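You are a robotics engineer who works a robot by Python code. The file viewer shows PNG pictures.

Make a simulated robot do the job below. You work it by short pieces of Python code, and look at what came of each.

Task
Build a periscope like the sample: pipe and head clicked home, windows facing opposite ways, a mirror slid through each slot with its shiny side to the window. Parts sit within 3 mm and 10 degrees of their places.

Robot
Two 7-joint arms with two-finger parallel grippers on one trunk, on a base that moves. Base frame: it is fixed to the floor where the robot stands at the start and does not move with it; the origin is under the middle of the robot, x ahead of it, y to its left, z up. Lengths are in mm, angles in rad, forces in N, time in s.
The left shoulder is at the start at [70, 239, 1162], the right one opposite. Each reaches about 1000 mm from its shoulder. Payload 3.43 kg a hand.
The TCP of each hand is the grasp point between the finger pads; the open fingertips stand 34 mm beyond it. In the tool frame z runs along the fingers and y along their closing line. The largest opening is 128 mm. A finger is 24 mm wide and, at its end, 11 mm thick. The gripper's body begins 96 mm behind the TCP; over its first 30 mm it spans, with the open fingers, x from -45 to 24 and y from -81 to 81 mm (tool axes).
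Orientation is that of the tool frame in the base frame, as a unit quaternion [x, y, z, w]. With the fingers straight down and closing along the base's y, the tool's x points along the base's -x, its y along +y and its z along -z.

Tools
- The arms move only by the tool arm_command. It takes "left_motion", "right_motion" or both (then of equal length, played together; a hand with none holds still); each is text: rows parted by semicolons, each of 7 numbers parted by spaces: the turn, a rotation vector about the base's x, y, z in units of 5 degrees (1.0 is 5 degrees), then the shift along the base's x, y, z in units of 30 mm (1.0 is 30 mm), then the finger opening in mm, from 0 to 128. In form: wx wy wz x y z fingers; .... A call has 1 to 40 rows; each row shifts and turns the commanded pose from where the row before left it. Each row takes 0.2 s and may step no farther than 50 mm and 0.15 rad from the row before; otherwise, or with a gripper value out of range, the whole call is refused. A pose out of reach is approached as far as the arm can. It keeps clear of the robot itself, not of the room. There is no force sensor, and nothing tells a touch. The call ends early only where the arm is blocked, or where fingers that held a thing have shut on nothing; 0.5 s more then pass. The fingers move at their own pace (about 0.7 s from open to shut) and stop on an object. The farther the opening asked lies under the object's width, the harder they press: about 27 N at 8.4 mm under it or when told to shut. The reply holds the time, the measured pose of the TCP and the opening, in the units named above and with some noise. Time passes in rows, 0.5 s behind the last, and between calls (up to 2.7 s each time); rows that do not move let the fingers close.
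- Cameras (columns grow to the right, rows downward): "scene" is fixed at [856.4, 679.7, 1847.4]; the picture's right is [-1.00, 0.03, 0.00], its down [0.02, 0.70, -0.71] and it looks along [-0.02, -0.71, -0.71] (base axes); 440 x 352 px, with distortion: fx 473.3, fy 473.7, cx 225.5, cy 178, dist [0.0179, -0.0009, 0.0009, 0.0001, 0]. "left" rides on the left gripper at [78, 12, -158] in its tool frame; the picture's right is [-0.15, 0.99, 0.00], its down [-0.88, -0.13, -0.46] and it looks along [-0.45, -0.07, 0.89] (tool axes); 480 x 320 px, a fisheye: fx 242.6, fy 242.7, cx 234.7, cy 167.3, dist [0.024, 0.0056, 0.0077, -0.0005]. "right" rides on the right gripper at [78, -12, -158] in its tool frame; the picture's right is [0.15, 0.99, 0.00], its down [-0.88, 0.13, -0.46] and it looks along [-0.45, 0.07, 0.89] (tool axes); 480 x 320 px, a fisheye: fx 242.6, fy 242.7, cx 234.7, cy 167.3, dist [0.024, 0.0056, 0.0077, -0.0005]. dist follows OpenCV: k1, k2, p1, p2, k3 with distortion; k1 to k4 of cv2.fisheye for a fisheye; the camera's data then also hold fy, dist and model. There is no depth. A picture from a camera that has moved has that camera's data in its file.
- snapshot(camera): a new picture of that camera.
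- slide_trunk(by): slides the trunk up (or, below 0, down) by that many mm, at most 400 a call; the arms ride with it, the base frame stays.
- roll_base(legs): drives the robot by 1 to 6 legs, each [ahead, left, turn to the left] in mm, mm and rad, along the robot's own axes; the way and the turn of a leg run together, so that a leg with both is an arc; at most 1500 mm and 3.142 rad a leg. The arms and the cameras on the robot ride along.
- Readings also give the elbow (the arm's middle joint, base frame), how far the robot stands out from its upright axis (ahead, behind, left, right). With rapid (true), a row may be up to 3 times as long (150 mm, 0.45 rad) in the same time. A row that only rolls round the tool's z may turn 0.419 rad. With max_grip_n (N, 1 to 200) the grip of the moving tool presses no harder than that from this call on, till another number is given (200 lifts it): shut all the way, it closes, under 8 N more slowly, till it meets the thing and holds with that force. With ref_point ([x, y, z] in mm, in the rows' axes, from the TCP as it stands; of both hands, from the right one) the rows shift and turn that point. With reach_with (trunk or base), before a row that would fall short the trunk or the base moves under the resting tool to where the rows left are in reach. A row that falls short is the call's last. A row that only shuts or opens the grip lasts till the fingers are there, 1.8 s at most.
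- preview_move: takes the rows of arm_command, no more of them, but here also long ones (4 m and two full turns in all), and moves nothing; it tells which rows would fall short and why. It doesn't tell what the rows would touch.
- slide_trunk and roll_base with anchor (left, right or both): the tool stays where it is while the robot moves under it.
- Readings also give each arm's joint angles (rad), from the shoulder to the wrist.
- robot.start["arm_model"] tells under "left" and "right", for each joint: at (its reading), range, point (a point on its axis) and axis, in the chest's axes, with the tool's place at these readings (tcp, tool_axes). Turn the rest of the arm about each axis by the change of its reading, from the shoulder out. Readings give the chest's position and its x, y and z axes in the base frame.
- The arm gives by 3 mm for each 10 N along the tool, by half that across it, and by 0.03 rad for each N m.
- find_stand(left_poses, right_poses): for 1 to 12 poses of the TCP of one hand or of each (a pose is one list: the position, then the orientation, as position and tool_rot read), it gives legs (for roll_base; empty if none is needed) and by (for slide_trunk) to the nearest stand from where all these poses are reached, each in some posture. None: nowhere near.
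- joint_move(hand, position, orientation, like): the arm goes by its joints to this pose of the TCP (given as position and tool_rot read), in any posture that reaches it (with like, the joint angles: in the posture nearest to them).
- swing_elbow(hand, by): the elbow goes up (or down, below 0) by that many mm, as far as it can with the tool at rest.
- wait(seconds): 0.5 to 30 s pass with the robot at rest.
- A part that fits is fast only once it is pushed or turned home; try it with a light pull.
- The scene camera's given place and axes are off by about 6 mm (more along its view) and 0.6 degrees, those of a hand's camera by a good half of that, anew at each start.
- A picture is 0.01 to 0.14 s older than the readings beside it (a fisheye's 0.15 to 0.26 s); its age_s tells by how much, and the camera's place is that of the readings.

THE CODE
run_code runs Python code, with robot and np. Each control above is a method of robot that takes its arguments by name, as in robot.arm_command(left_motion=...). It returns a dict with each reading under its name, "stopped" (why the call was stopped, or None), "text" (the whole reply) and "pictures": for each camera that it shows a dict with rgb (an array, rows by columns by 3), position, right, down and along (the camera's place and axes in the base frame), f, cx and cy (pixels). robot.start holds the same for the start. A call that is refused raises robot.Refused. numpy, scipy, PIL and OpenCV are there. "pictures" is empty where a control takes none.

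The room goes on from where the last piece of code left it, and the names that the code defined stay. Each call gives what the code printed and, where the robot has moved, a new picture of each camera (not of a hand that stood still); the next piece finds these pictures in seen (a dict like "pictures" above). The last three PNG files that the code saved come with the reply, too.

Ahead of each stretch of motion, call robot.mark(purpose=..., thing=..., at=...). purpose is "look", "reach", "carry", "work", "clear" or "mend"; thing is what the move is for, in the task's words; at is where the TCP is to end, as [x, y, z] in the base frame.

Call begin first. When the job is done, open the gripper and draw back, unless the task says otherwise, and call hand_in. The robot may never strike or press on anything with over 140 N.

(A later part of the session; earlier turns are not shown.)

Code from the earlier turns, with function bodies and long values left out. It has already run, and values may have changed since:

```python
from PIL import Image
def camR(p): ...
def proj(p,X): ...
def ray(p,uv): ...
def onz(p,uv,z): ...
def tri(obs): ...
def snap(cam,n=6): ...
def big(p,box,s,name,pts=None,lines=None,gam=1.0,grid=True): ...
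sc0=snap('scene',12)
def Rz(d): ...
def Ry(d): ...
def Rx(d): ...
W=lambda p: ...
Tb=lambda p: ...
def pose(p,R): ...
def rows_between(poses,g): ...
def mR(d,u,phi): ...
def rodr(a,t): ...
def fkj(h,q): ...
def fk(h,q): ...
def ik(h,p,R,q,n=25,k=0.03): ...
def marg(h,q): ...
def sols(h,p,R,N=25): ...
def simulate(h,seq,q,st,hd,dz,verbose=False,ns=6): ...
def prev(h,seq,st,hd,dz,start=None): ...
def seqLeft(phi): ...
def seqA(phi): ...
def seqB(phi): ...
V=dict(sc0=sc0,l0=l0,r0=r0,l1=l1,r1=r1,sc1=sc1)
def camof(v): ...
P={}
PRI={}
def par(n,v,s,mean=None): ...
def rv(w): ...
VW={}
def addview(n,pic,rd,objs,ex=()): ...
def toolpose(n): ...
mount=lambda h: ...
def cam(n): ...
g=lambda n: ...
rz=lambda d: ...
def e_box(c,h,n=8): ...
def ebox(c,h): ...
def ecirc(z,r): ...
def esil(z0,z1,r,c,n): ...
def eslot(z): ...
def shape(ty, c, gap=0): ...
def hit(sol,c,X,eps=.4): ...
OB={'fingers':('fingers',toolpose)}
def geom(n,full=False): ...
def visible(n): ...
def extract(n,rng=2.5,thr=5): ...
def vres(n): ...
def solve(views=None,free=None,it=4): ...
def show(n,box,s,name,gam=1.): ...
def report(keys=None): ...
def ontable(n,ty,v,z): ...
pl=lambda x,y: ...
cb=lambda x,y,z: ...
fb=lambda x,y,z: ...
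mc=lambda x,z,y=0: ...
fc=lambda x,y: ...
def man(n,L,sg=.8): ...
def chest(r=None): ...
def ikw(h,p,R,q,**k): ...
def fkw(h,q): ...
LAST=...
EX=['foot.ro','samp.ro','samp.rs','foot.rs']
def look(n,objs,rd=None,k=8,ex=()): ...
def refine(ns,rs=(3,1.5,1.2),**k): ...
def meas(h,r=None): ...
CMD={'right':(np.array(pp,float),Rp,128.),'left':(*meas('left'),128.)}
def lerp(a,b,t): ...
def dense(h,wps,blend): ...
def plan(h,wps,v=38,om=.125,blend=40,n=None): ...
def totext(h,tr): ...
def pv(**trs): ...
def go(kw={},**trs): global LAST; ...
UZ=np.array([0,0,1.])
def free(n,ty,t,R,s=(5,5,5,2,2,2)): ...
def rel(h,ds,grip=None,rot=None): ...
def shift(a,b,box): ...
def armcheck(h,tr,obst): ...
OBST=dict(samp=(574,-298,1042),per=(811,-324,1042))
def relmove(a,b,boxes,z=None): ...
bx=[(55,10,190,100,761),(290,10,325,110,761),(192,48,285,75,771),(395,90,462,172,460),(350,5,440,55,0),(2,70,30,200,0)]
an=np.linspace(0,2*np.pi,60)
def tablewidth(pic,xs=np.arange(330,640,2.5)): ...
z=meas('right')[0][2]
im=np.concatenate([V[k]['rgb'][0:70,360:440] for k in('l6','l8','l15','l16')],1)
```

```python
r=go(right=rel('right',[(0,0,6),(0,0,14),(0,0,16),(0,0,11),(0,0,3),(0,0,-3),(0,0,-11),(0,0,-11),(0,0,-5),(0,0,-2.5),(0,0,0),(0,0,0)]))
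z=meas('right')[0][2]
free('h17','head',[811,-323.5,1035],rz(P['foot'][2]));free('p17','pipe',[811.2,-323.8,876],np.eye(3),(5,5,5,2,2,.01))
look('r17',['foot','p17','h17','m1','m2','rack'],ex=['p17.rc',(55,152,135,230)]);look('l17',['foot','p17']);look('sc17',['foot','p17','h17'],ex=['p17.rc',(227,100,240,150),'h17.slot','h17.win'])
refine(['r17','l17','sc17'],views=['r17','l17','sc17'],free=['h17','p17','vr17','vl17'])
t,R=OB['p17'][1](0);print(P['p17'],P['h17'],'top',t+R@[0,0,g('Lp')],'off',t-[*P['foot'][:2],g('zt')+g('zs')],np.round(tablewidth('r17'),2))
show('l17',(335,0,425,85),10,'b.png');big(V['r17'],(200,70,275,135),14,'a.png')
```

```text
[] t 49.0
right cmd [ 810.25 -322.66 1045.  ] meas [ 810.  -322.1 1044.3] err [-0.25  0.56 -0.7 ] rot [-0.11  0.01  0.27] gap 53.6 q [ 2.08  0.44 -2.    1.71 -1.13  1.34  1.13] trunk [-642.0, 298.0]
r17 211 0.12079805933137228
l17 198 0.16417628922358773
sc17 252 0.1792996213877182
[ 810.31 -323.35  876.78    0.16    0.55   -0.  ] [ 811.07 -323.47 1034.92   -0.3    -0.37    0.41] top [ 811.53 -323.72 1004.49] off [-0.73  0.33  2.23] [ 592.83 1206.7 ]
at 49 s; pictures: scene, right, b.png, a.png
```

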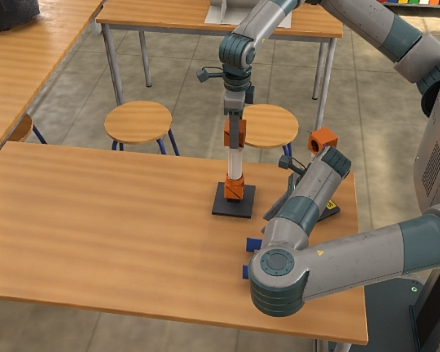

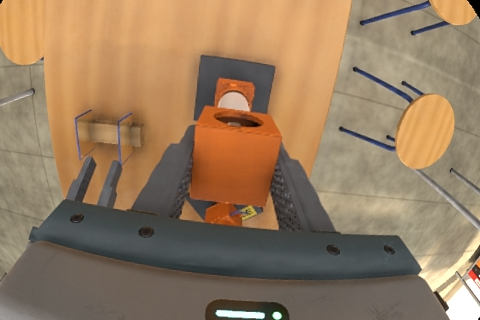

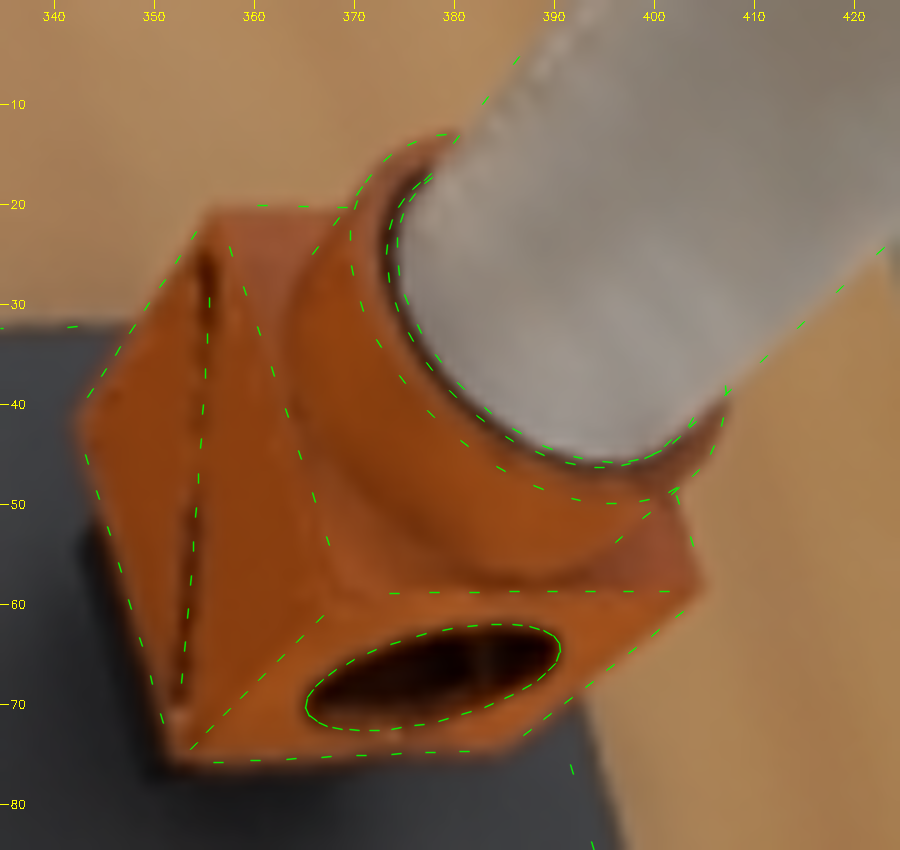

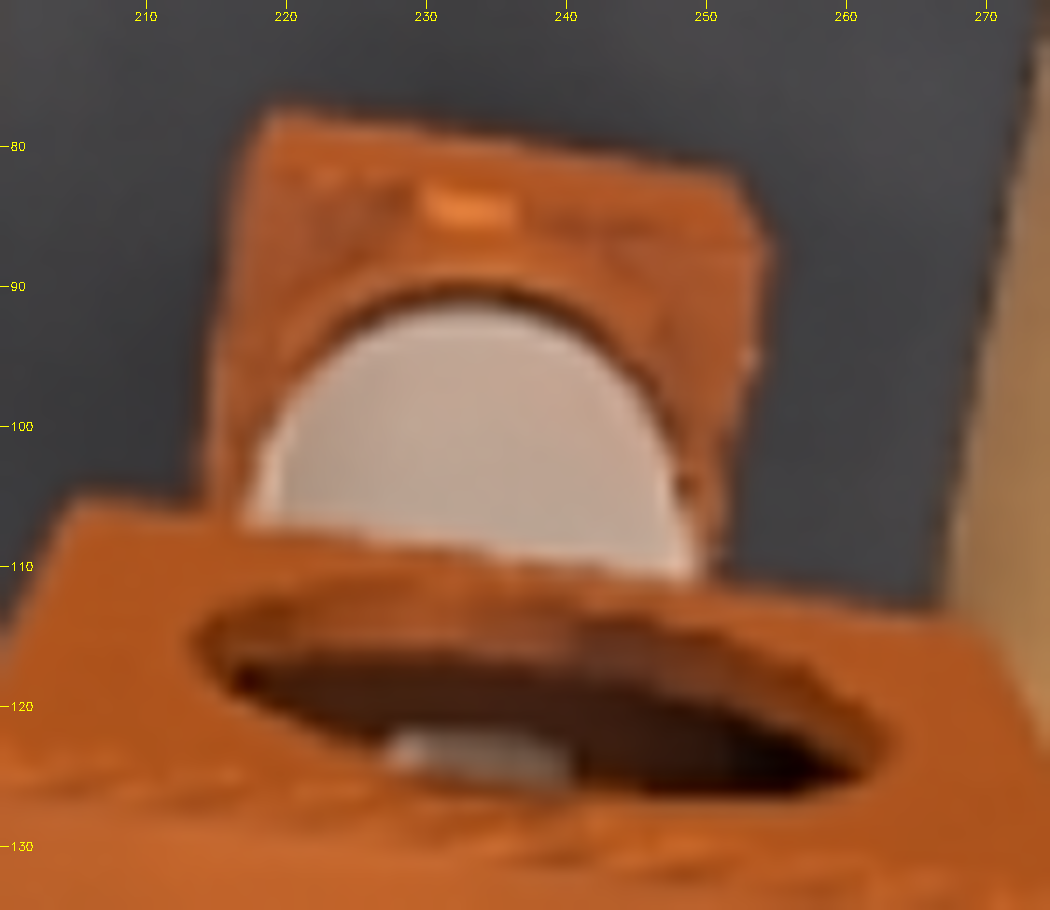

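```python
cnt=[18]
def gauge():
    n=cnt[0];cnt[0]+=1;k='r%d'%n
    look(k,['foot']);V['sc%d'%n]=snap('scene',8);m=relmove('r15',k,bx);w=tablewidth(k)[1]-1185.12
    print('   ',k,'cmd',CMD['right'][0][2],'rise: width %.2f'%w,'dense',m,'scene',-shift(V['sc15'],V['sc%d'%n],(222,112,247,150))/.29,'in hand',shift(V['r15'],V[k],(205,108,270,138)))
    VW.pop(k);P.pop('v'+k)
Z=[(0,0,0)]*2
r=go(right=rel('right',[(0,0,-1),(0,0,-2),(0,0,-3),(0,0,-4)],rot=(-.1,-.25,-.1)))
if meas('right')[0][2]-CMD['right'][0][2]<3.2:
    r=go(right=rel('right',[(0,0,-4),(0,0,-4),(0,0,-2),(0,0,-1.5)]+Z));gauge()
    r=go(right=rel('right',[(0,0,-2),(0,0,-1.5)]+Z));gauge()
    r=go(right=rel('right',[(0,0,-2),(0,0,-1.5)]+Z));gauge()
```

```text
[] t 50.2
right cmd [ 810.25 -322.66 1035.  ] meas [ 809.3 -322.8 1034.7] err [-0.95 -0.14 -0.3 ] rot [0.21 0.24 0.24] gap 53.6 q [ 2.07  0.44 -2.    1.71 -1.15  1.33  1.13] trunk [-642.0, 298.0]
[] t 51.4
right cmd [ 810.25 -322.66 1023.5 ] meas [ 810.4 -323.3 1025.4] err [ 0.15 -0.64  1.9 ] rot [0.09 0.14 0.24] gap 53.6 q [ 2.05  0.44 -2.01  1.72 -1.16  1.31  1.14] trunk [-642.0, 298.0]
    r18 cmd 1023.5 rise: width 1.11 dense (array([ 0.86, -0.69,  1.04]), array([0.06, 0.15, 0.  ])) scene [0.66 1.5 ] in hand [-0.16  0.03]
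[] t 52.3
right cmd [ 810.25 -322.66 1020.  ] meas [ 809.8 -322.2 1023.1] err [-0.45  0.46  3.1 ] rot [0.08 0.02 0.13] gap 53.6 q [ 2.05  0.44 -2.01  1.72 -1.17  1.31  1.15] trunk [-642.0, 298.0]
    r19 cmd 1020.0 rise: width 0.03 dense (array([ 0.15, -0.27,  0.11]), array([ 0.04,  0.05, -0.04])) scene [-0.11  0.07] in hand [-0.04  0.03]
[] t 53.2
right cmd [ 810.25 -322.66 1016.5 ] meas [ 809.7 -322.2 1023.1] err [-0.55  0.46  6.6 ] rot [0.08 0.02 0.02] gap 53.6 q [ 2.05  0.44 -2.01  1.72 -1.17  1.31  1.15] trunk [-642.0, 298.0]
    r20 cmd 1016.5 rise: width -0.15 dense (array([-0.13, -0.57,  0.  ]), array([ 0.03, -0.01, -0.33])) scene [0.01 0.15] in hand [-0.02  0.01]
at 53 s; pictures: scene, right
```

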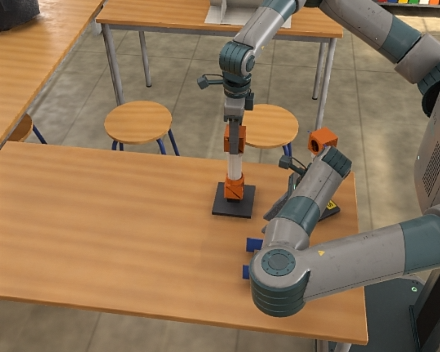

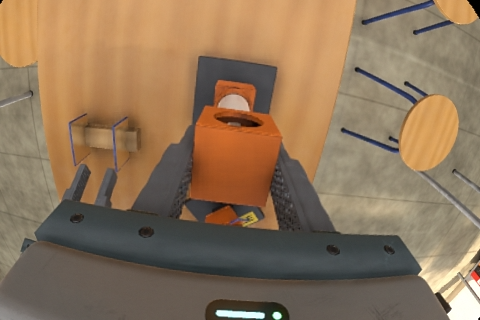

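```python
r=go(right=rel('right',[(0,0,3),(0,0,3),(0,0,1.5),(0,0,.8)]+Z+[(0,0,0)]));gauge()
```

```text
[] t 54.7
right cmd [ 810.25 -322.66 1024.8 ] meas [ 809.5 -323.2 1025.8] err [-0.75 -0.54  1.  ] rot [ 0.09  0.14 -0.21] gap 53.6 q [ 2.05  0.44 -2.    1.72 -1.16  1.31  1.15] trunk [-642.0, 298.0]
    r21 cmd 1024.8 rise: width 1.28 dense (array([ 0.34, -1.  ,  1.22]), array([ 0.03,  0.08, -0.5 ])) scene [0.6  1.26] in hand [-0.17  0.01]
at 55 s; pictures: scene
```

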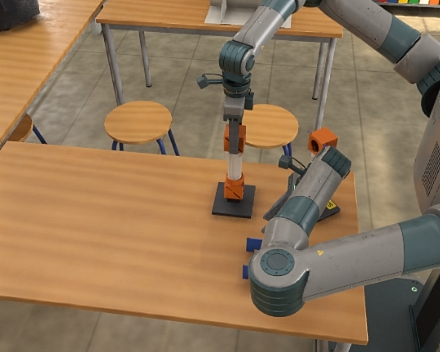

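```python
r=go(right=rel('right',[(0,0,.6),(0,0,.6)]+Z+[(0,0,0)]));gauge()
```

```text
[] t 55.8
right cmd [ 810.25 -322.66 1026.  ] meas [ 810.4 -322.3 1025.3] err [ 0.15  0.36 -0.7 ] rot [ 0.09  0.14 -0.21] gap 53.6 q [ 2.06  0.44 -2.    1.72 -1.16  1.31  1.15] trunk [-642.0, 298.0]
    r22 cmd 1025.9999999999998 rise: width 1.95 dense (array([ 0.45, -0.36,  1.7 ]), array([ 0.03,  0.08, -0.49])) scene [0.73 1.75] in hand [-0.08  0.05]
at 56 s; pictures: scene
```

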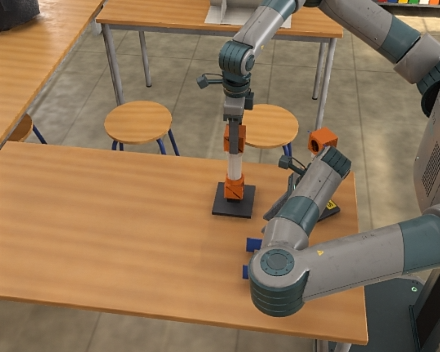

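```python
r=go(dict(max_grip_n=2),right=rel('right',[(0,0,0),(0,0,0),(0,0,0),(0,0,1),(0,0,1),(0,0,1),(0,0,1),(0,0,1)]+Z));gauge()
k='r%d'%(cnt[0]-1);ks='sc%d'%(cnt[0]-1)
free('hx','head',[811,-323.5,1017],rz(P['foot'][2]))
addview(k,V[k],LAST,['foot','footp','hx','m1','m2','rack','fingers'],EX+['footp.bot','foot.ri',(50,152,130,230)])
refine([k],rs=(4,2,1.2),views=[k],free=['hx','v'+k]);print(P['hx'],toolpose(k)[0])
show(k,(185,50,290,210),6,'a.png');VW.pop(k);P.pop('v'+k)
```

```text
[] t 58.0
right cmd [ 810.25 -322.66 1031.  ] meas [ 810.9 -321.5 1030.5] err [ 0.65  1.16 -0.5 ] rot [ 0.09  0.14 -0.21] gap 54.1 q [ 2.06  0.44 -2.    1.71 -1.16  1.32  1.15] trunk [-642.0, 298.0]
    r23 cmd 1030.9999999999998 rise: width 6.58 dense (array([ 1.03, -1.4 ,  6.63]), array([ 0.04,  0.17, -0.51])) scene [1.44 7.33] in hand [-0.21  0.02]
r23 193 0.1335153185590469
[ 811.75 -324.06 1021.07   -0.04   -0.32   -0.17] [ 810.67 -323.86 1031.06]
at 58 s; pictures: scene, right, a.png
```

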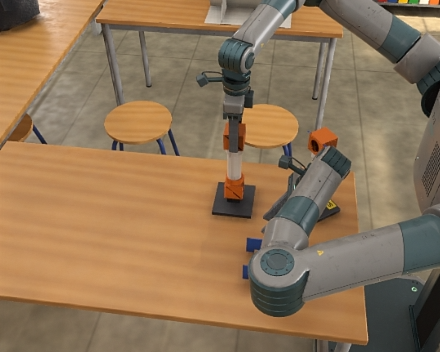

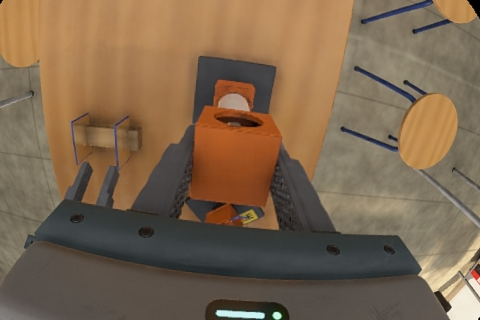

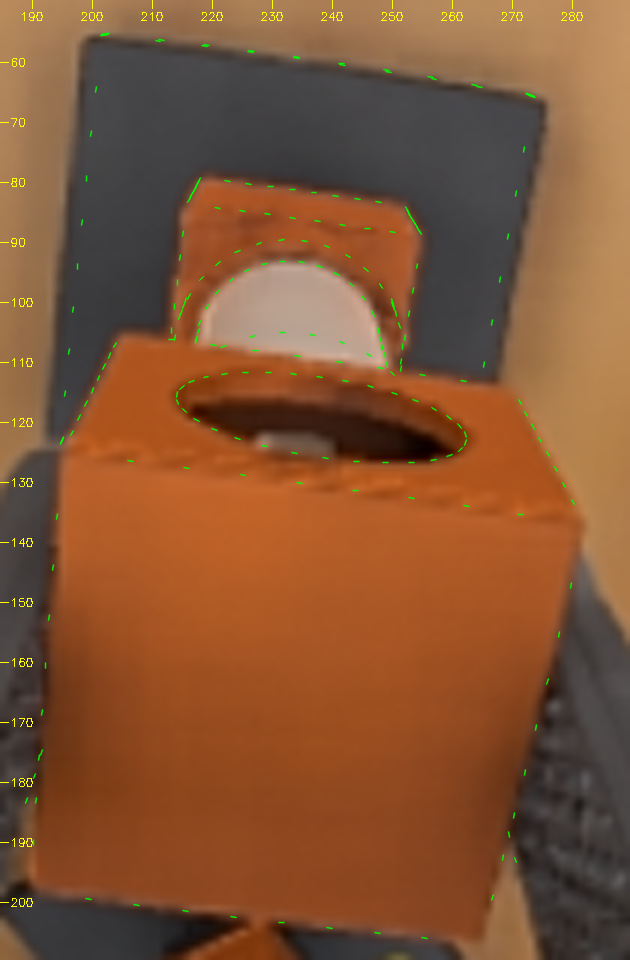

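```python
print(V['r6']['position'],V['r7']['position'])
r=go(dict(max_grip_n=200),right=rel('right',[(0,0,0),(0,0,6),(0,0,16),(0,0,18),(0,0,11),(0,0,3),(0,0,-4),(0,0,-13),(0,0,-13),(0,0,-7),(0,0,-4),(0,0,-3),(0,0,-3),(0,0,-3)]))
if meas('right')[0][2]-CMD['right'][0][2]<3.2:
    r=go(right=rel('right',[(0,0,-4),(0,0,-4),(0,0,-4),(0,0,-4),(0,0,-3),(0,0,0),(0,0,0)]));gauge()
    r=go(right=rel('right',[(0,0,3),(0,0,3),(0,0,1.5)]+Z+[(0,0,0)]));gauge()
    r=go(right=rel('right',[(0,0,.8),(0,0,.6)]+Z+[(0,0,0)]));gauge()
```

```text
[ 819.  -245.2 1134.3] [ 819.2 -245.4 1134.2]
[] t 61.1
right cmd [ 810.25 -322.66 1035.  ] meas [ 809.5 -323.6 1035.6] err [-0.75 -0.94  0.6 ] rot [ 0.09  0.14 -0.21] gap 53.6 q [ 2.07  0.44 -2.    1.71 -1.15  1.33  1.14] trunk [-642.0, 298.0]
[] t 62.6
right cmd [ 810.25 -322.66 1016.  ] meas [ 810.4 -322.6 1024.5] err [0.15 0.06 8.5 ] rot [ 0.08  0.02 -0.21] gap 53.6 q [ 2.05  0.44 -2.01  1.72 -1.17  1.31  1.15] trunk [-642.0, 298.0]
    r24 cmd 1015.9999999999998 rise: width -0.09 dense (array([-0.3 , -0.39,  0.02]), array([-0.02, -0.02, -0.46])) scene [-0.02  0.1 ] in hand [-0.03  0.01]
[] t 63.9
right cmd [ 810.25 -322.66 1023.5 ] meas [ 810.7 -322.7 1024.4] err [ 0.45 -0.04  0.9 ] rot [-0.02  0.15 -0.21] gap 53.6 q [ 2.05  0.44 -2.01  1.72 -1.16  1.31  1.15] trunk [-642.0, 298.0]
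    r25 cmd 1023.4999999999998 rise: width 0.02 dense (array([ 0.37, -0.19, -0.08]), array([-0.04,  0.1 , -0.43])) scene [ 0.51 -0.11] in hand [-0.11  0.05]
[] t 65.0
right cmd [ 810.25 -322.66 1024.9 ] meas [ 810.8 -321.5 1025.3] err [0.55 1.16 0.4 ] rot [-0.02  0.15 -0.21] gap 53.6 q [ 2.06  0.44 -2.    1.72 -1.16  1.31  1.15] trunk [-642.0, 298.0]
    r26 cmd 1024.8999999999996 rise: width 1.27 dense (array([0.71, 0.17, 1.09]), array([-0.1 ,  0.11, -0.46])) scene [0.77 0.64] in hand [-0.13  0.06]
at 65 s; pictures: scene, right
```

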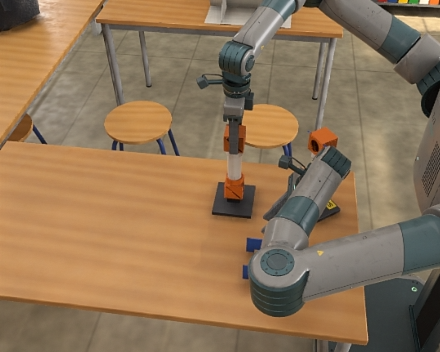

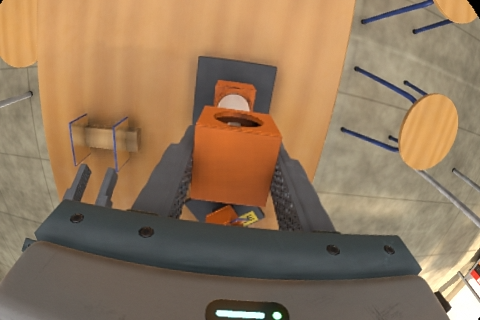

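```python
r=go(dict(max_grip_n=1),right=rel('right',[(0,0,0)]*4));gauge()
r=go(right=rel('right',[(0,0,.8),(0,0,.8)]+Z+[(0,0,0)]));gauge()
r=go(right=rel('right',[(0,0,.8),(0,0,.8)]+Z+[(0,0,0)]));gauge()
```

```text
[] t 65.9
right cmd [ 810.25 -322.66 1024.9 ] meas [ 811.1 -321.8 1025.3] err [0.85 0.86 0.4 ] rot [-0.01  0.26 -0.21] gap 54.3 q [ 2.05  0.44 -2.    1.71 -1.16  1.32  1.15] trunk [-642.0, 298.0]
    r27 cmd 1024.8999999999996 rise: width 1.03 dense (array([ 0.89, -0.1 ,  1.06]), array([-0.04,  0.15, -0.45])) scene [1.51 1.14] in hand [-0.09  0.06]
[] t 67.0
right cmd [ 810.25 -322.66 1026.5 ] meas [ 809.5 -323.6 1025.6] err [-0.75 -0.94 -0.9 ] rot [-0.01  0.26 -0.21] gap 54.3 q [ 2.06  0.44 -2.    1.72 -1.16  1.32  1.15] trunk [-642.0, 298.0]
    r28 cmd 1026.4999999999995 rise: width 2.98 dense (array([ 0.2 , -0.58,  2.55]), array([-0.02,  0.17, -0.45])) scene [0.53 2.81] in hand [-0.21  0.03]
[] t 68.1
right cmd [ 810.25 -322.66 1028.1 ] meas [ 810.2 -322.4 1026.9] err [-0.05  0.26 -1.2 ] rot [-0.01  0.26 -0.21] gap 54.3 q [ 2.06  0.44 -2.    1.71 -1.16  1.32  1.15] trunk [-642.0, 298.0]
    r29 cmd 1028.0999999999995 rise: width 3.74 dense (array([ 0.81, -0.82,  3.54]), array([-0.04,  0.24, -0.45])) scene [0.56 4.73] in hand [-0.22  0.01]
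at 68 s; pictures: scene
```

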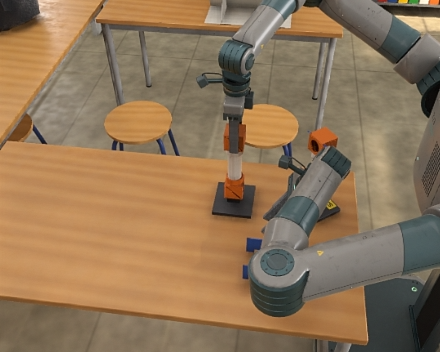

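```python
V['l29']=snap('left',6);print(shift(V['l3'],V['l29'],(300,80,405,115)),shift(V['l3'],V['l29'],(150,115,185,185)))
t,R=OB['foot'][1](0)
ims=[]
for k,box in(('l3',(365,8,413,56)),('r2',(295,4,343,52))):
    C=cam(k);L=[proj(C,t+np.c_[rr*np.cos(an),rr*np.sin(an),0*an+zz]) for rr,zz in((20.4,95),(17,95))]
    big(C,box,12,'t.png',gam=.5);a=np.array(Image.open('t.png'));big(C,box,12,'t.png',lines=L,gam=.5);ims.append(np.r_[a,np.array(Image.open('t.png'))])
Image.fromarray(np.concatenate(ims,1)).save('a.png')
im=np.concatenate([V[k]['rgb'][140:190,220:248] for k in('sc8','sc24','sc29','sc23')]+[sc0['rgb'][140:190,303:335]],1)
big(im,(0,0,144,50),10,'b.png')
big(V['r4'],(0,70,125,205),8,'c.png')
```

```text
[-0.4   0.09] [0.12 0.3 ]
at 68 s; pictures: a.png, b.png, c.png
```

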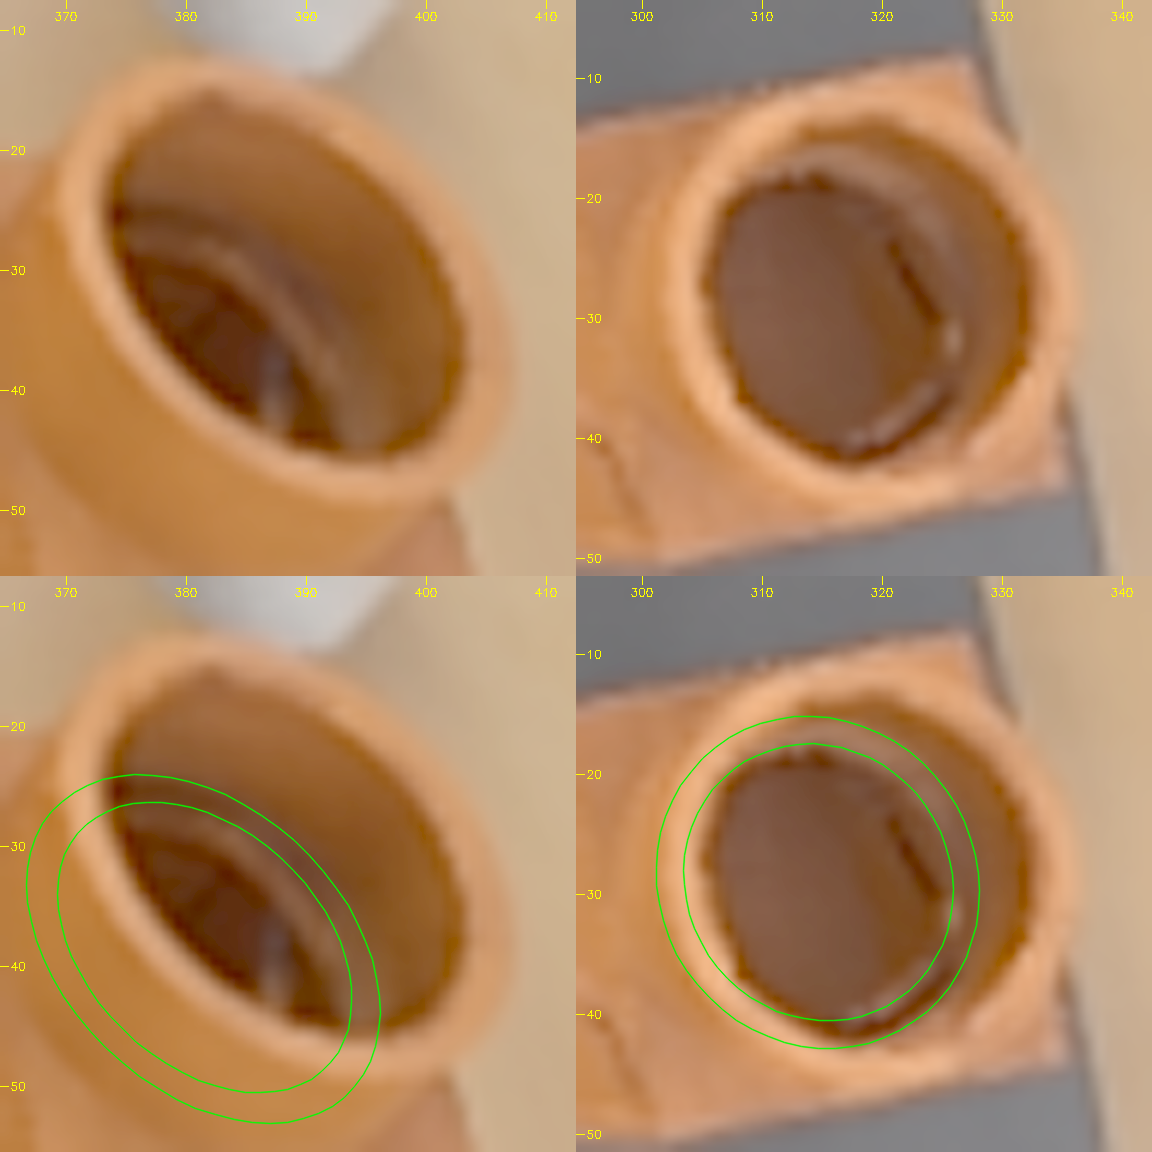

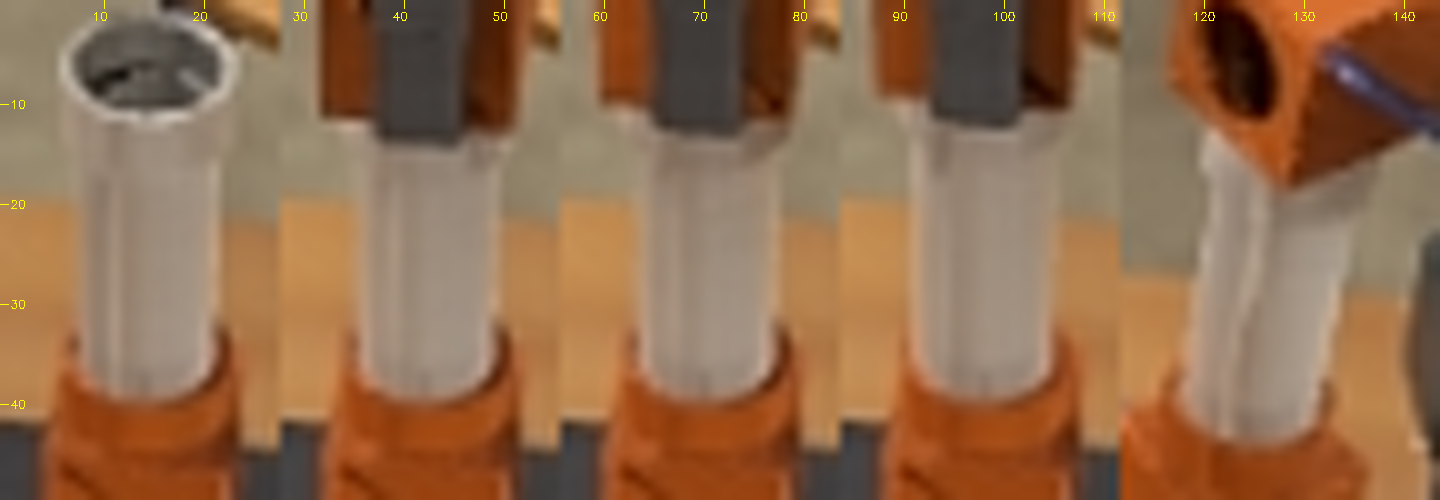

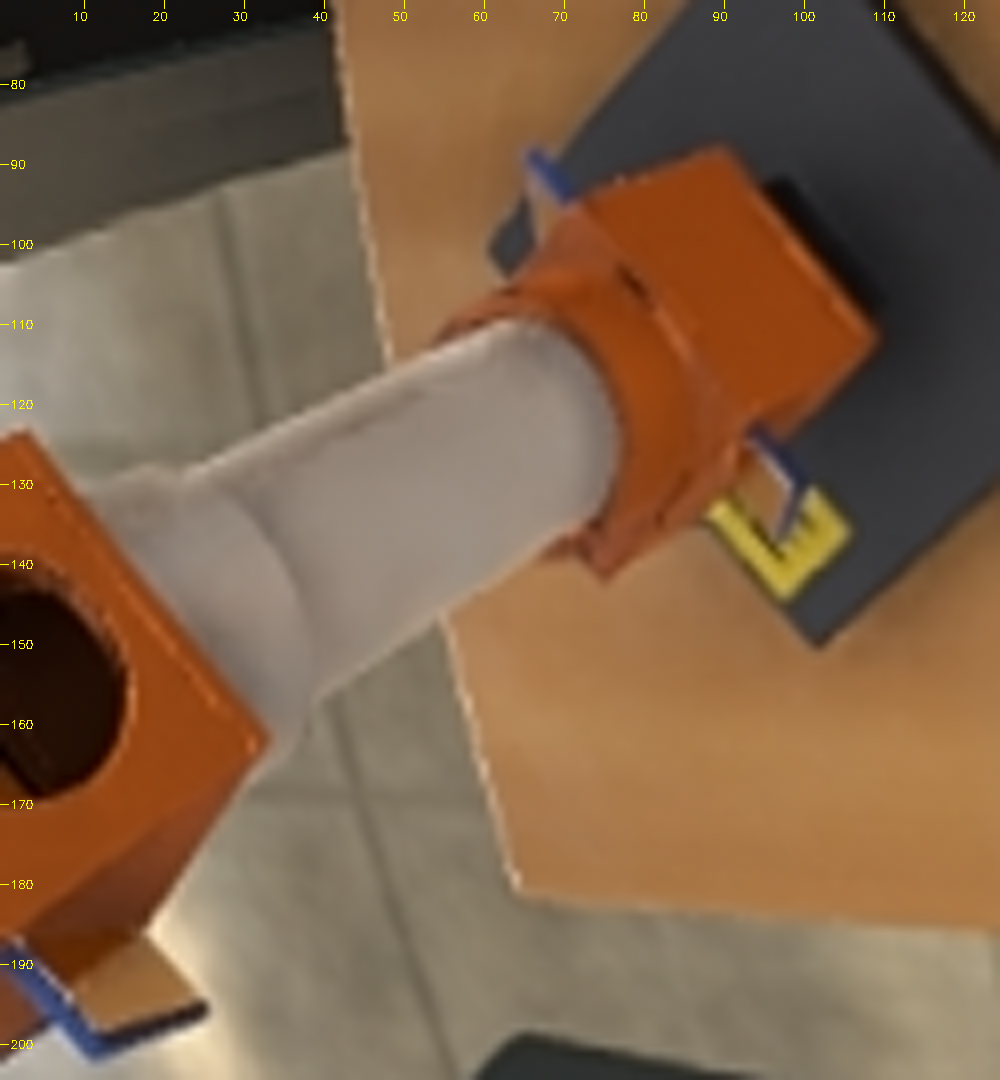

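```python
robot.mark(purpose='mend',thing='pipe',at=[810,-323,1024])
def to(z,step=4,hold=2):
    z0=CMD['right'][0][2];n=int(np.ceil(abs(z-z0)/step-1e-6));return rel('right',[(0,0,(z-z0)/n)]*n+[(0,0,0)]*hold)
r=go(dict(max_grip_n=200),right=rel('right',[(0,0,0),(0,0,6.9),(0,0,17),(0,0,19),(0,0,11),(0,0,3),(0,0,-4),(0,0,-13),(0,0,-13),(0,0,-7),(0,0,-4),(0,0,-3),(0,0,-3),(0,0,-3)]))
if meas('right')[0][2]-CMD['right'][0][2]<3.2:
    r=go(right=rel('right',[(0,0,-4),(0,0,-3),(0,0,-2)]+Z+[(0,0,0)]));gauge()
    r=go(right=to(1024.5,1,3));gauge()
    r=go(right=to(1023.5,1,3));gauge()
    r=go(right=to(1022.5,1,3));gauge()
```

```text
[] t 71.3
right cmd [ 810.25 -322.66 1035.  ] meas [ 809.9 -323.7 1036. ] err [-0.35 -1.04  1.  ] rot [ 0.08  0.02 -0.21] gap 53.4 q [ 2.07  0.44 -2.    1.71 -1.15  1.33  1.14] trunk [-642.0, 298.0]
[] t 72.6
right cmd [ 810.25 -322.66 1026.  ] meas [ 810.3 -324.6 1025. ] err [ 0.05 -1.94 -1.  ] rot [-0.16 -0.07 -0.1 ] gap 53.4 q [ 2.06  0.44 -2.    1.72 -1.17  1.31  1.15] trunk [-642.0, 298.0]
    r30 cmd 1025.9999999999995 rise: width 2.61 dense (array([-0.54, -0.09,  2.5 ]), array([-0.07, -0.06, -0.42])) scene [-0.32  2.47] in hand [-0.12  0.02]
[] t 73.7
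right cmd [ 810.25 -322.66 1024.5 ] meas [ 809.9 -323.6 1024.7] err [-0.35 -0.94  0.2 ] rot [-0.04 -0.08 -0.1 ] gap 53.4 q [ 2.06  0.44 -2.    1.72 -1.17  1.31  1.15] trunk [-642.0, 298.0]
    r31 cmd 1024.5 rise: width 1.43 dense (array([-0.19, -0.9 ,  1.04]), array([-0.01, -0.06, -0.43])) scene [0.03 1.48] in hand [-0.16  0.02]
[] t 74.6
right cmd [ 810.25 -322.66 1023.5 ] meas [ 810.  -323.1 1024.4] err [-0.25 -0.44  0.9 ] rot [-0.16 -0.07 -0.1 ] gap 53.4 q [ 2.06  0.44 -2.    1.72 -1.17  1.31  1.15] trunk [-642.0, 298.0]
    r32 cmd 1023.5 rise: width 1.13 dense (array([-0.1 ,  0.1 ,  1.18]), array([-0.12, -0.05, -0.44])) scene [0.12 0.62] in hand [-0.11  0.01]
[] t 75.5
right cmd [ 810.25 -322.66 1022.5 ] meas [ 809.9 -321.7 1023.1] err [-0.35  0.96  0.6 ] rot [-0.16 -0.07 -0.1 ] gap 53.4 q [ 2.05  0.44 -2.    1.72 -1.17  1.31  1.15] trunk [-642.0, 298.0]
    r33 cmd 1022.5 rise: width 0.64 dense (array([-0.05, -0.15,  0.64]), array([-0.06, -0.06, -0.43])) scene [0.28 0.17] in hand [-0.07  0.02]
at 76 s; pictures: scene, right
```

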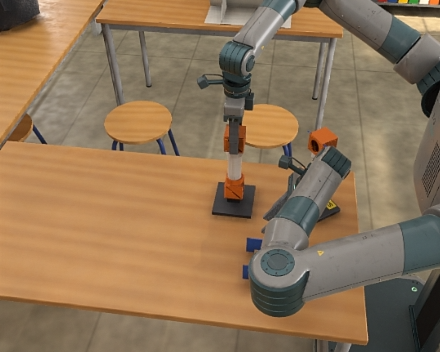

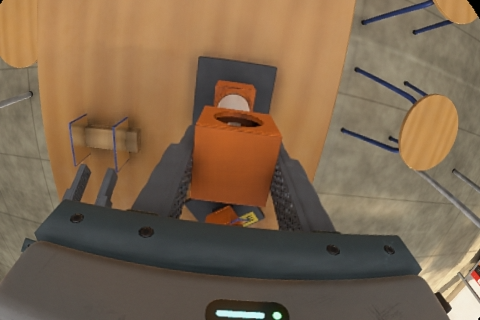

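```python
r=go(right=to(1024.2,1,0))
r=go(dict(max_grip_n=1.5),right=rel('right',[(0,0,0)]*2+[(0,0,1),(0,0,1),(0,0,.8)]+Z+[(0,0,0)]));gauge()
```

```text
[] t 76.1
right cmd [ 810.25 -322.66 1024.2 ] meas [ 810.  -321.7 1023.6] err [-0.25  0.96 -0.6 ] rot [-0.16 -0.07 -0.1 ] gap 53.4 q [ 2.05  0.44 -2.    1.72 -1.17  1.31  1.15] trunk [-642.0, 298.0]
[] t 77.7
right cmd [ 810.25 -322.66 1027.  ] meas [ 811.2 -323.7 1026.8] err [ 0.95 -1.04 -0.2 ] rot [ 0.09  0.14 -0.1 ] gap 53.9 q [ 2.06  0.44 -2.    1.72 -1.16  1.32  1.15] trunk [-642.0, 298.0]
    r34 cmd 1027.0 rise: width 2.99 dense (array([ 0.63, -1.  ,  2.92]), array([ 0.03,  0.07, -0.44])) scene [1.09 3.29] in hand [-0.2   0.02]
at 78 s; pictures: scene
```

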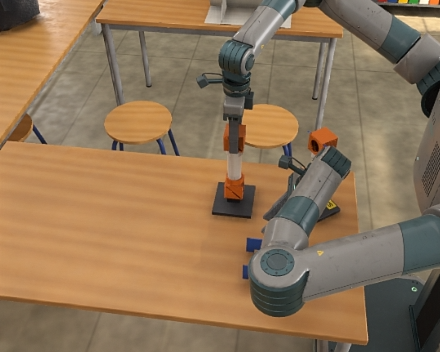

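```python
r=go(dict(max_grip_n=200),right=rel('right',[(0,0,0),(0,0,-3),(0,0,-4),(0,0,-4),(0,0,-4),(0,0,-3),(0,0,-3)]+Z+[(0,0,0)]));gauge()
```

```text
[] t 79.8
right cmd [ 810.25 -322.66 1006.  ] meas [ 810.5 -323.  1019.8] err [ 0.25 -0.34 13.8 ] rot [ 0.06 -0.21 -0.1 ] gap 53.8 q [ 2.04  0.44 -2.    1.72 -1.18  1.31  1.15] trunk [-642.0, 298.0]
    r35 cmd 1006.0 rise: width -3.86 dense (array([-0.35, -0.3 , -4.05]), array([-0.05, -0.21, -0.44])) scene [-0.26 -1.71] in hand [0.29 1.98]
at 80 s; pictures: scene, right
```

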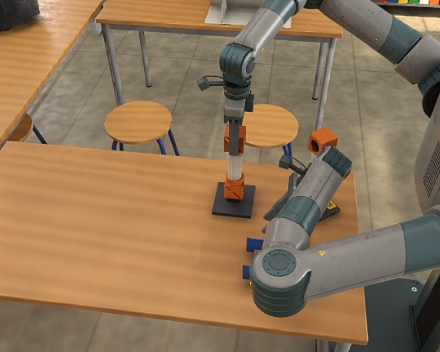

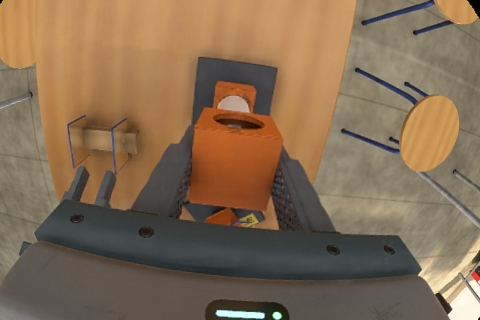

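```python
r=go(right=rel('right',[(0,0,5),(0,0,5),(0,0,3),(0,0,1)]))
r=go(dict(max_grip_n=2),right=rel('right',[(0,0,0)]*2+[(0,0,1),(0,0,1),(0,0,1)]+Z+[(0,0,0)]));gauge()
def headfit(k,z=1015):
    free('hx','head',[811,-323.5,z],rz(P['foot'][2]))
    addview(k,V[k],LAST,['foot','footp','hx','m1','m2','rack','fingers'],EX+['footp.bot','foot.ri',(50,152,130,230)])
    PRI['v'+k][1][:3]=3
    refine([k],rs=(4,2,1.2),views=[k],free=['hx','v'+k]);print(P['hx'],toolpose(k)[0]);VW.pop(k);P.pop('v'+k)
headfit('r35');headfit('r36')
```

```text
[] t 81.0
right cmd [ 810.25 -322.66 1020.  ] meas [ 810.8 -322.2 1021.3] err [0.55 0.46 1.3 ] rot [-0.04 -0.08 -0.1 ] gap 53.7 q [ 2.06  0.44 -2.01  1.72 -1.17  1.3   1.15] trunk [-642.0, 298.0]
[] t 82.6
right cmd [ 810.25 -322.66 1023.  ] meas [ 809.6 -323.8 1022.6] err [-0.65 -1.14 -0.4 ] rot [ 0.08  0.02 -0.1 ] gap 53.9 q [ 2.06  0.44 -2.01  1.72 -1.16  1.31  1.15] trunk [-642.0, 298.0]
    r36 cmd 1023.0 rise: width -0.83 dense (array([ 0.68, -0.9 , -0.67]), array([ 0.02,  0.08, -0.42])) scene [1.12 1.61] in hand [0.04 2.03]
r35 178 0.14415628796358892
[ 811.8  -323.92 1014.28   -0.23   -0.36   -0.06] [ 810.79 -323.74 1019.86]
r36 176 0.11642403870719595
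[ 811.4  -324.32 1018.06   -0.18   -0.1    -0.  ] [ 810.42 -324.16 1023.7 ]
at 83 s; pictures: scene, right
```

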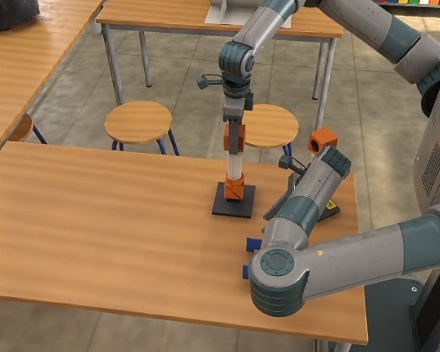

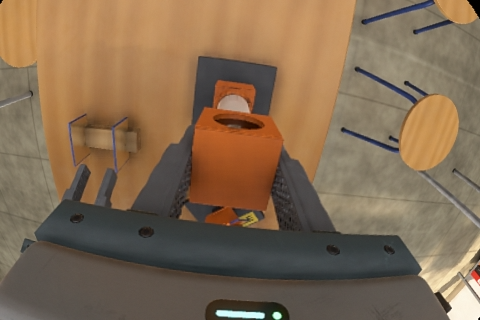

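```python
V['l36']=snap('left',10)
ks=('l8','l15','l16','l29','l36','l17')
ims=[V[k]['rgb'][0:50,400:460] for k in ks]
big(np.r_[np.concatenate(ims[:3],1),np.concatenate(ims[3:],1)],(0,0,180,100),8,'a.png')
C=cam('l8');print([proj(C,[811+24*np.cos(a),-323.7+24*np.sin(a),963]) for a in np.radians([180,200,215])])
lo=np.mean([V[k]['rgb'].astype(float) for k in('sc15','sc19','sc20','sc24','sc25')],0);mid=np.mean([V[k]['rgb'].astype(float) for k in('sc16','sc29','sc34','sc28')],0)
im=np.concatenate([a[145:165,220:248] for a in(V['sc8']['rgb'],lo,mid,V['sc23']['rgb'])],1)
im2=np.concatenate([V[k]['rgb'][145:165,220:248] for k in('sc9','sc35','sc36','sc12')],1)
big(np.clip((np.r_[im,im2]-100)*2.8,0,255).astype(np.uint8),(0,0,112,40),12,'b.png')
```

```text
[array([[448.65,   3.76]]), array([[453.43,   2.1 ]]), array([[455.44,  -0.8 ]])]
at 83 s; pictures: a.png, b.png
```

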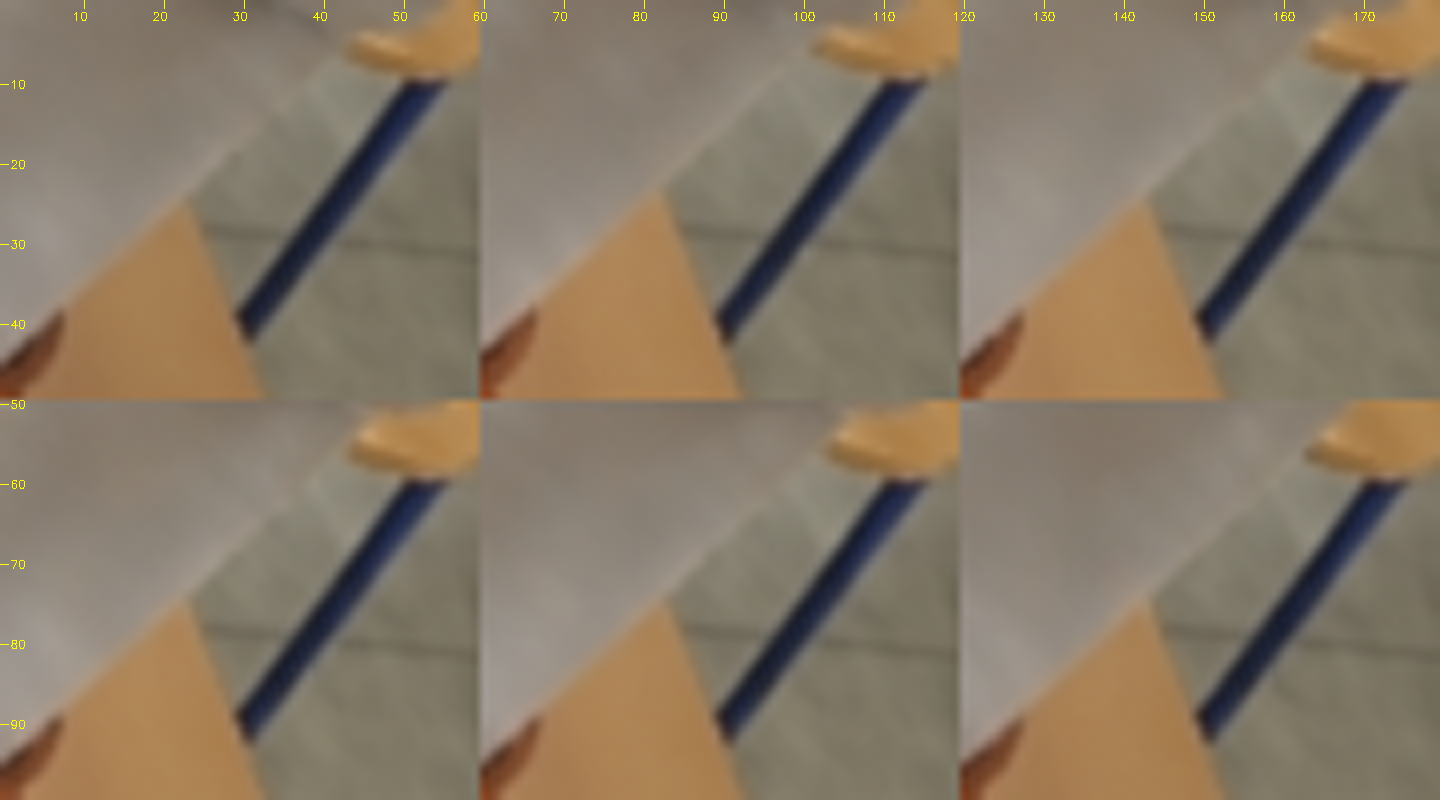

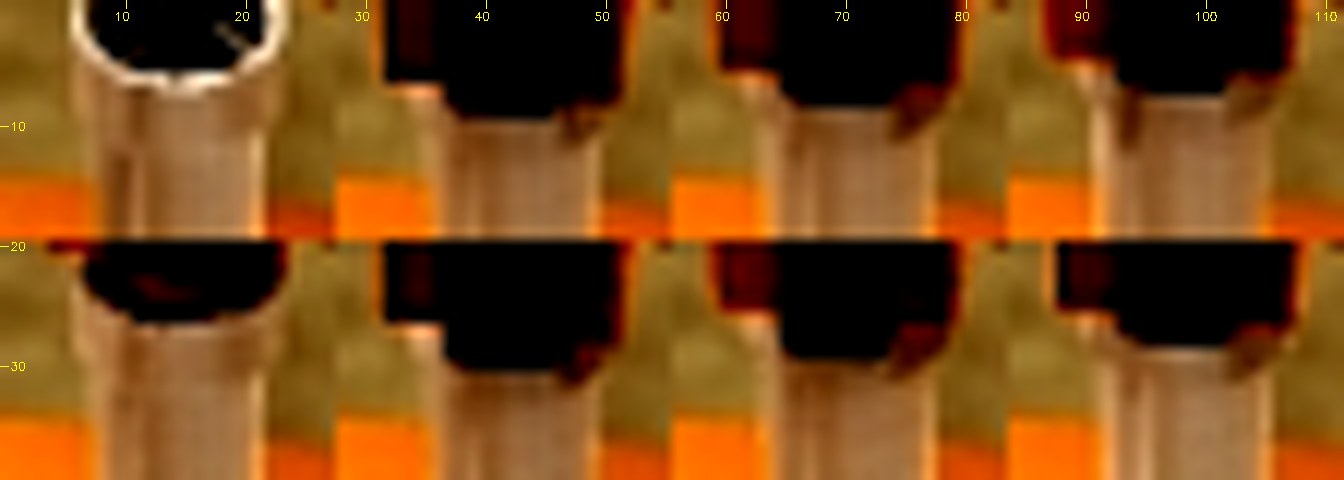

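```python
ks=('l8','l15','l11','l12','l16','l29','l36','l17')
ims=[V[k]['rgb'][0:14,436:460] for k in ks]
big(np.r_[np.concatenate(ims[:4],1),np.concatenate(ims[4:],1)],(0,0,96,28),15,'a.png',grid=False)
for k in ks:
    a=V[k]['rgb'][0:9,440:460].astype(float);print(k,np.round((a[...,0]-a[...,2]).sum(1)/115,1))
```

```text
l8 [ 7.   7.5  8.4  9.8 11.7 13.2 13.7 12.7 10.3]
l15 [ 8.6  9.3 10.6 12.3 14.  14.9 14.6 13.1 10.3]
l11 [ 7.2  8.   9.4 11.3 12.8 13.6 13.4 12.4 10. ]
l12 [ 7.1  7.9  9.6 11.5 13.  13.8 13.9 12.9 10.5]
l16 [ 8.3  9.7 11.6 13.2 14.1 14.5 14.3 13.1 10.4]
l29 [ 8.5 10.1 11.9 13.3 14.1 14.4 14.2 12.9 10.4]
l36 [ 8.6 10.1 11.9 13.3 14.1 14.4 14.1 12.8 10.2]
l17 [11.  11.4 12.  12.7 13.2 13.6 13.5 12.4 10.1]
at 83 s; pictures: a.png
```

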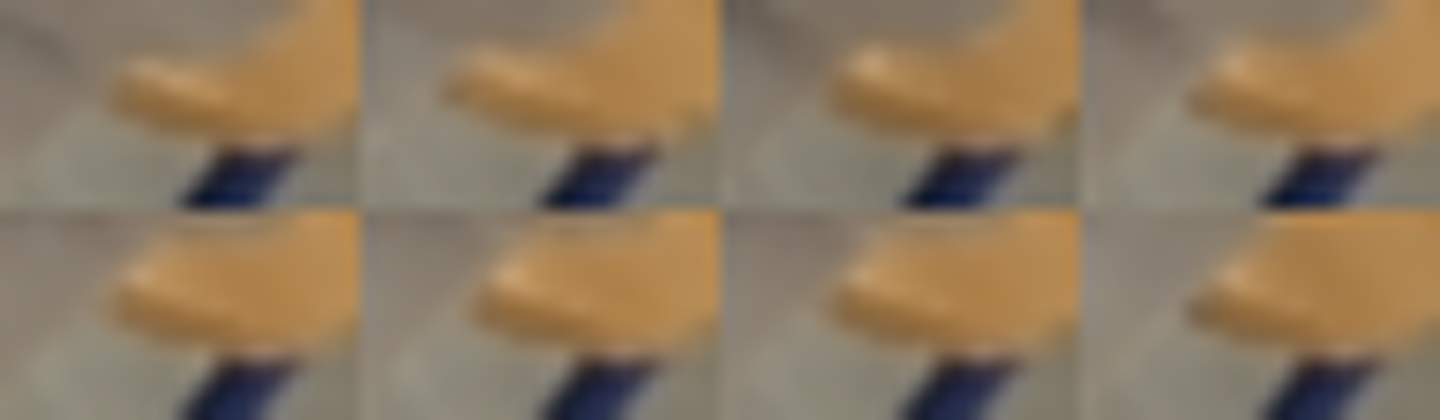

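```python
C=cam('l8');aa=np.radians(np.linspace(120,225,200))
def edge(z):
    q=proj(C,np.c_[811.04+24.2*np.cos(aa),-323.67+24.2*np.sin(aa),0*aa+z]);i=q[:,0].argmax();return np.interp(np.arange(448,453),q[:i,0],q[:i,1]).mean()
zs_=np.arange(955,975,.5);es=np.array([edge(z) for z in zs_]);print(np.gradient(es,zs_)[16])
for k in ('l8','l11','l12','l15','l16','l29','l36'):
    a=V[k]['rgb'][0:6,448:453].astype(float);c=a[...,0]-a[...,2];f=np.clip((c-22)/(100-22),0,1);y=(1-f).sum(0).mean()-.5
    s=shift(V['l8'],V[k],(424,9,462,48));s2=shift(V['l8'],V[k],(340,52,410,82))
    print(k,round(y,2),s,s2,'z',round(np.interp(-(y-s2[1]),-es,zs_),1))
```

```text
-0.5091293108792203
l8 3.46 [0. 0.] [0. 0.] z 963.4
l11 2.78 [0.11 0.03] [0.06 0.36] z 965.2
l12 2.39 [0.02 0.02] [-0.14  0.28] z 965.6
l15 2.17 [-0.12 -0.  ] [-0.58 -0.56] z 964.7
l16 1.35 [-0.  0.] [-0.17  0.21] z 967.0
l29 1.1 [ 0.05 -0.05] [-0.17  0.05] z 967.2
l36 1.18 [ 0.01 -0.04] [-0.28  0.14] z 967.2
at 83 s; pictures: none, as the robot has not moved
```

```python
r=go(right=to(1019.5,1.2,3));gauge()
r=go(right=to(1018,1.5,3));gauge()
r=go(right=to(1016,1,3));gauge()
```

```text
[] t 84.0
right cmd [ 810.25 -322.66 1019.5 ] meas [ 809.7 -321.9 1020.1] err [-0.55  0.76  0.6 ] rot [-0.15  0.04 -0.1 ] gap 53.9 q [ 2.05  0.43 -2.02  1.72 -1.17  1.3   1.16] trunk [-642.0, 298.0]
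    r37 cmd 1019.5000000000001 rise: width -2.52 dense (array([-0.58, -0.33, -3.21]), array([ 0.  , -0.05, -0.4 ])) scene [-0.65 -1.98] in hand [0.27 2.01]
[] t 84.8
right cmd [ 810.25 -322.66 1018.  ] meas [ 809.8 -322.7 1019.1] err [-0.45 -0.04  1.1 ] rot [ 0.07 -0.09 -0.1 ] gap 53.9 q [ 2.05  0.44 -2.02  1.72 -1.17  1.3   1.15] trunk [-642.0, 298.0]
    r38 cmd 1018.0 rise: width -3.89 dense (array([-0.15, -0.78, -3.98]), array([ 0.09,  0.05, -0.39])) scene [-0.03 -1.91] in hand [0.27 2.06]
[] t 85.9
right cmd [ 810.25 -322.66 1016.  ] meas [ 810.3 -322.5 1017.6] err [0.05 0.16 1.6 ] rot [ 0.08  0.02 -0.1 ] gap 53.9 q [ 2.05  0.44 -2.02  1.72 -1.17  1.3   1.15] trunk [-642.0, 298.0]
    r39 cmd 1016.0 rise: width -6.22 dense (array([ 0.1 , -0.77, -6.27]), array([ 0.05,  0.07, -0.4 ])) scene [-0.15 -2.4 ] in hand [0.36 2.65]
at 86 s; pictures: scene, right
```

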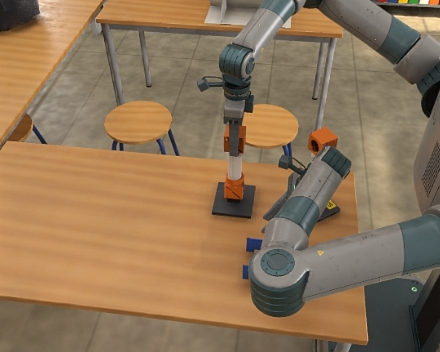

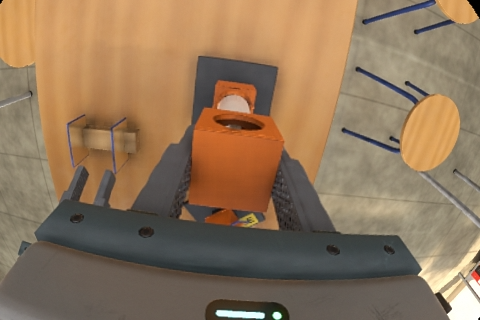

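```python
p0,Rk2,_=CMD['right'];p0=p0+[0,0,1.5]
opn=[(p0,Rk2,80)]
sv=CMD['right'];CMD['right']=opn[-1]
park=np.array([790,-470,1130.])
az=-75;dh=rz(az)@[1,0,0];Rs=mR(dh,UZ,68);gs=np.array([*P['foot'][:2],912.]);pre=gs-Rs[:,2]*75
wl=[((735,-165,940),lerp(CMD['left'],(pre,Rs,70),.6)[1],60),(pre,Rs,72)]
tl=plan('left',wl,blend=50);n=len(tl)
tr=plan('right',[(p0+[0,0,85],Rk2,80),(park,Rk2,80)],blend=22,n=n)
CMD['right']=sv
print(n);pv(left=[CMD['left']]+tl,right=opn+tr)
tt=plan('left',wl+[(gs,Rs,72),(gs+[0,0,45],Rs,72)],blend=[50,5,1]);armcheck('left',tt,OBST)
pv(left=[CMD['left']]+tt,right=opn+tr+[tr[-1]]*(len(tt)-n))
```

```text
13
every row is in reach
{'samp': 223, 'per': 219} [ 1.47  0.49 -1.77  1.96 -2.74  0.38  1.09] [ 748.  219. 1114.] 0.0
every row is in reach
at 86 s; pictures: scene
```

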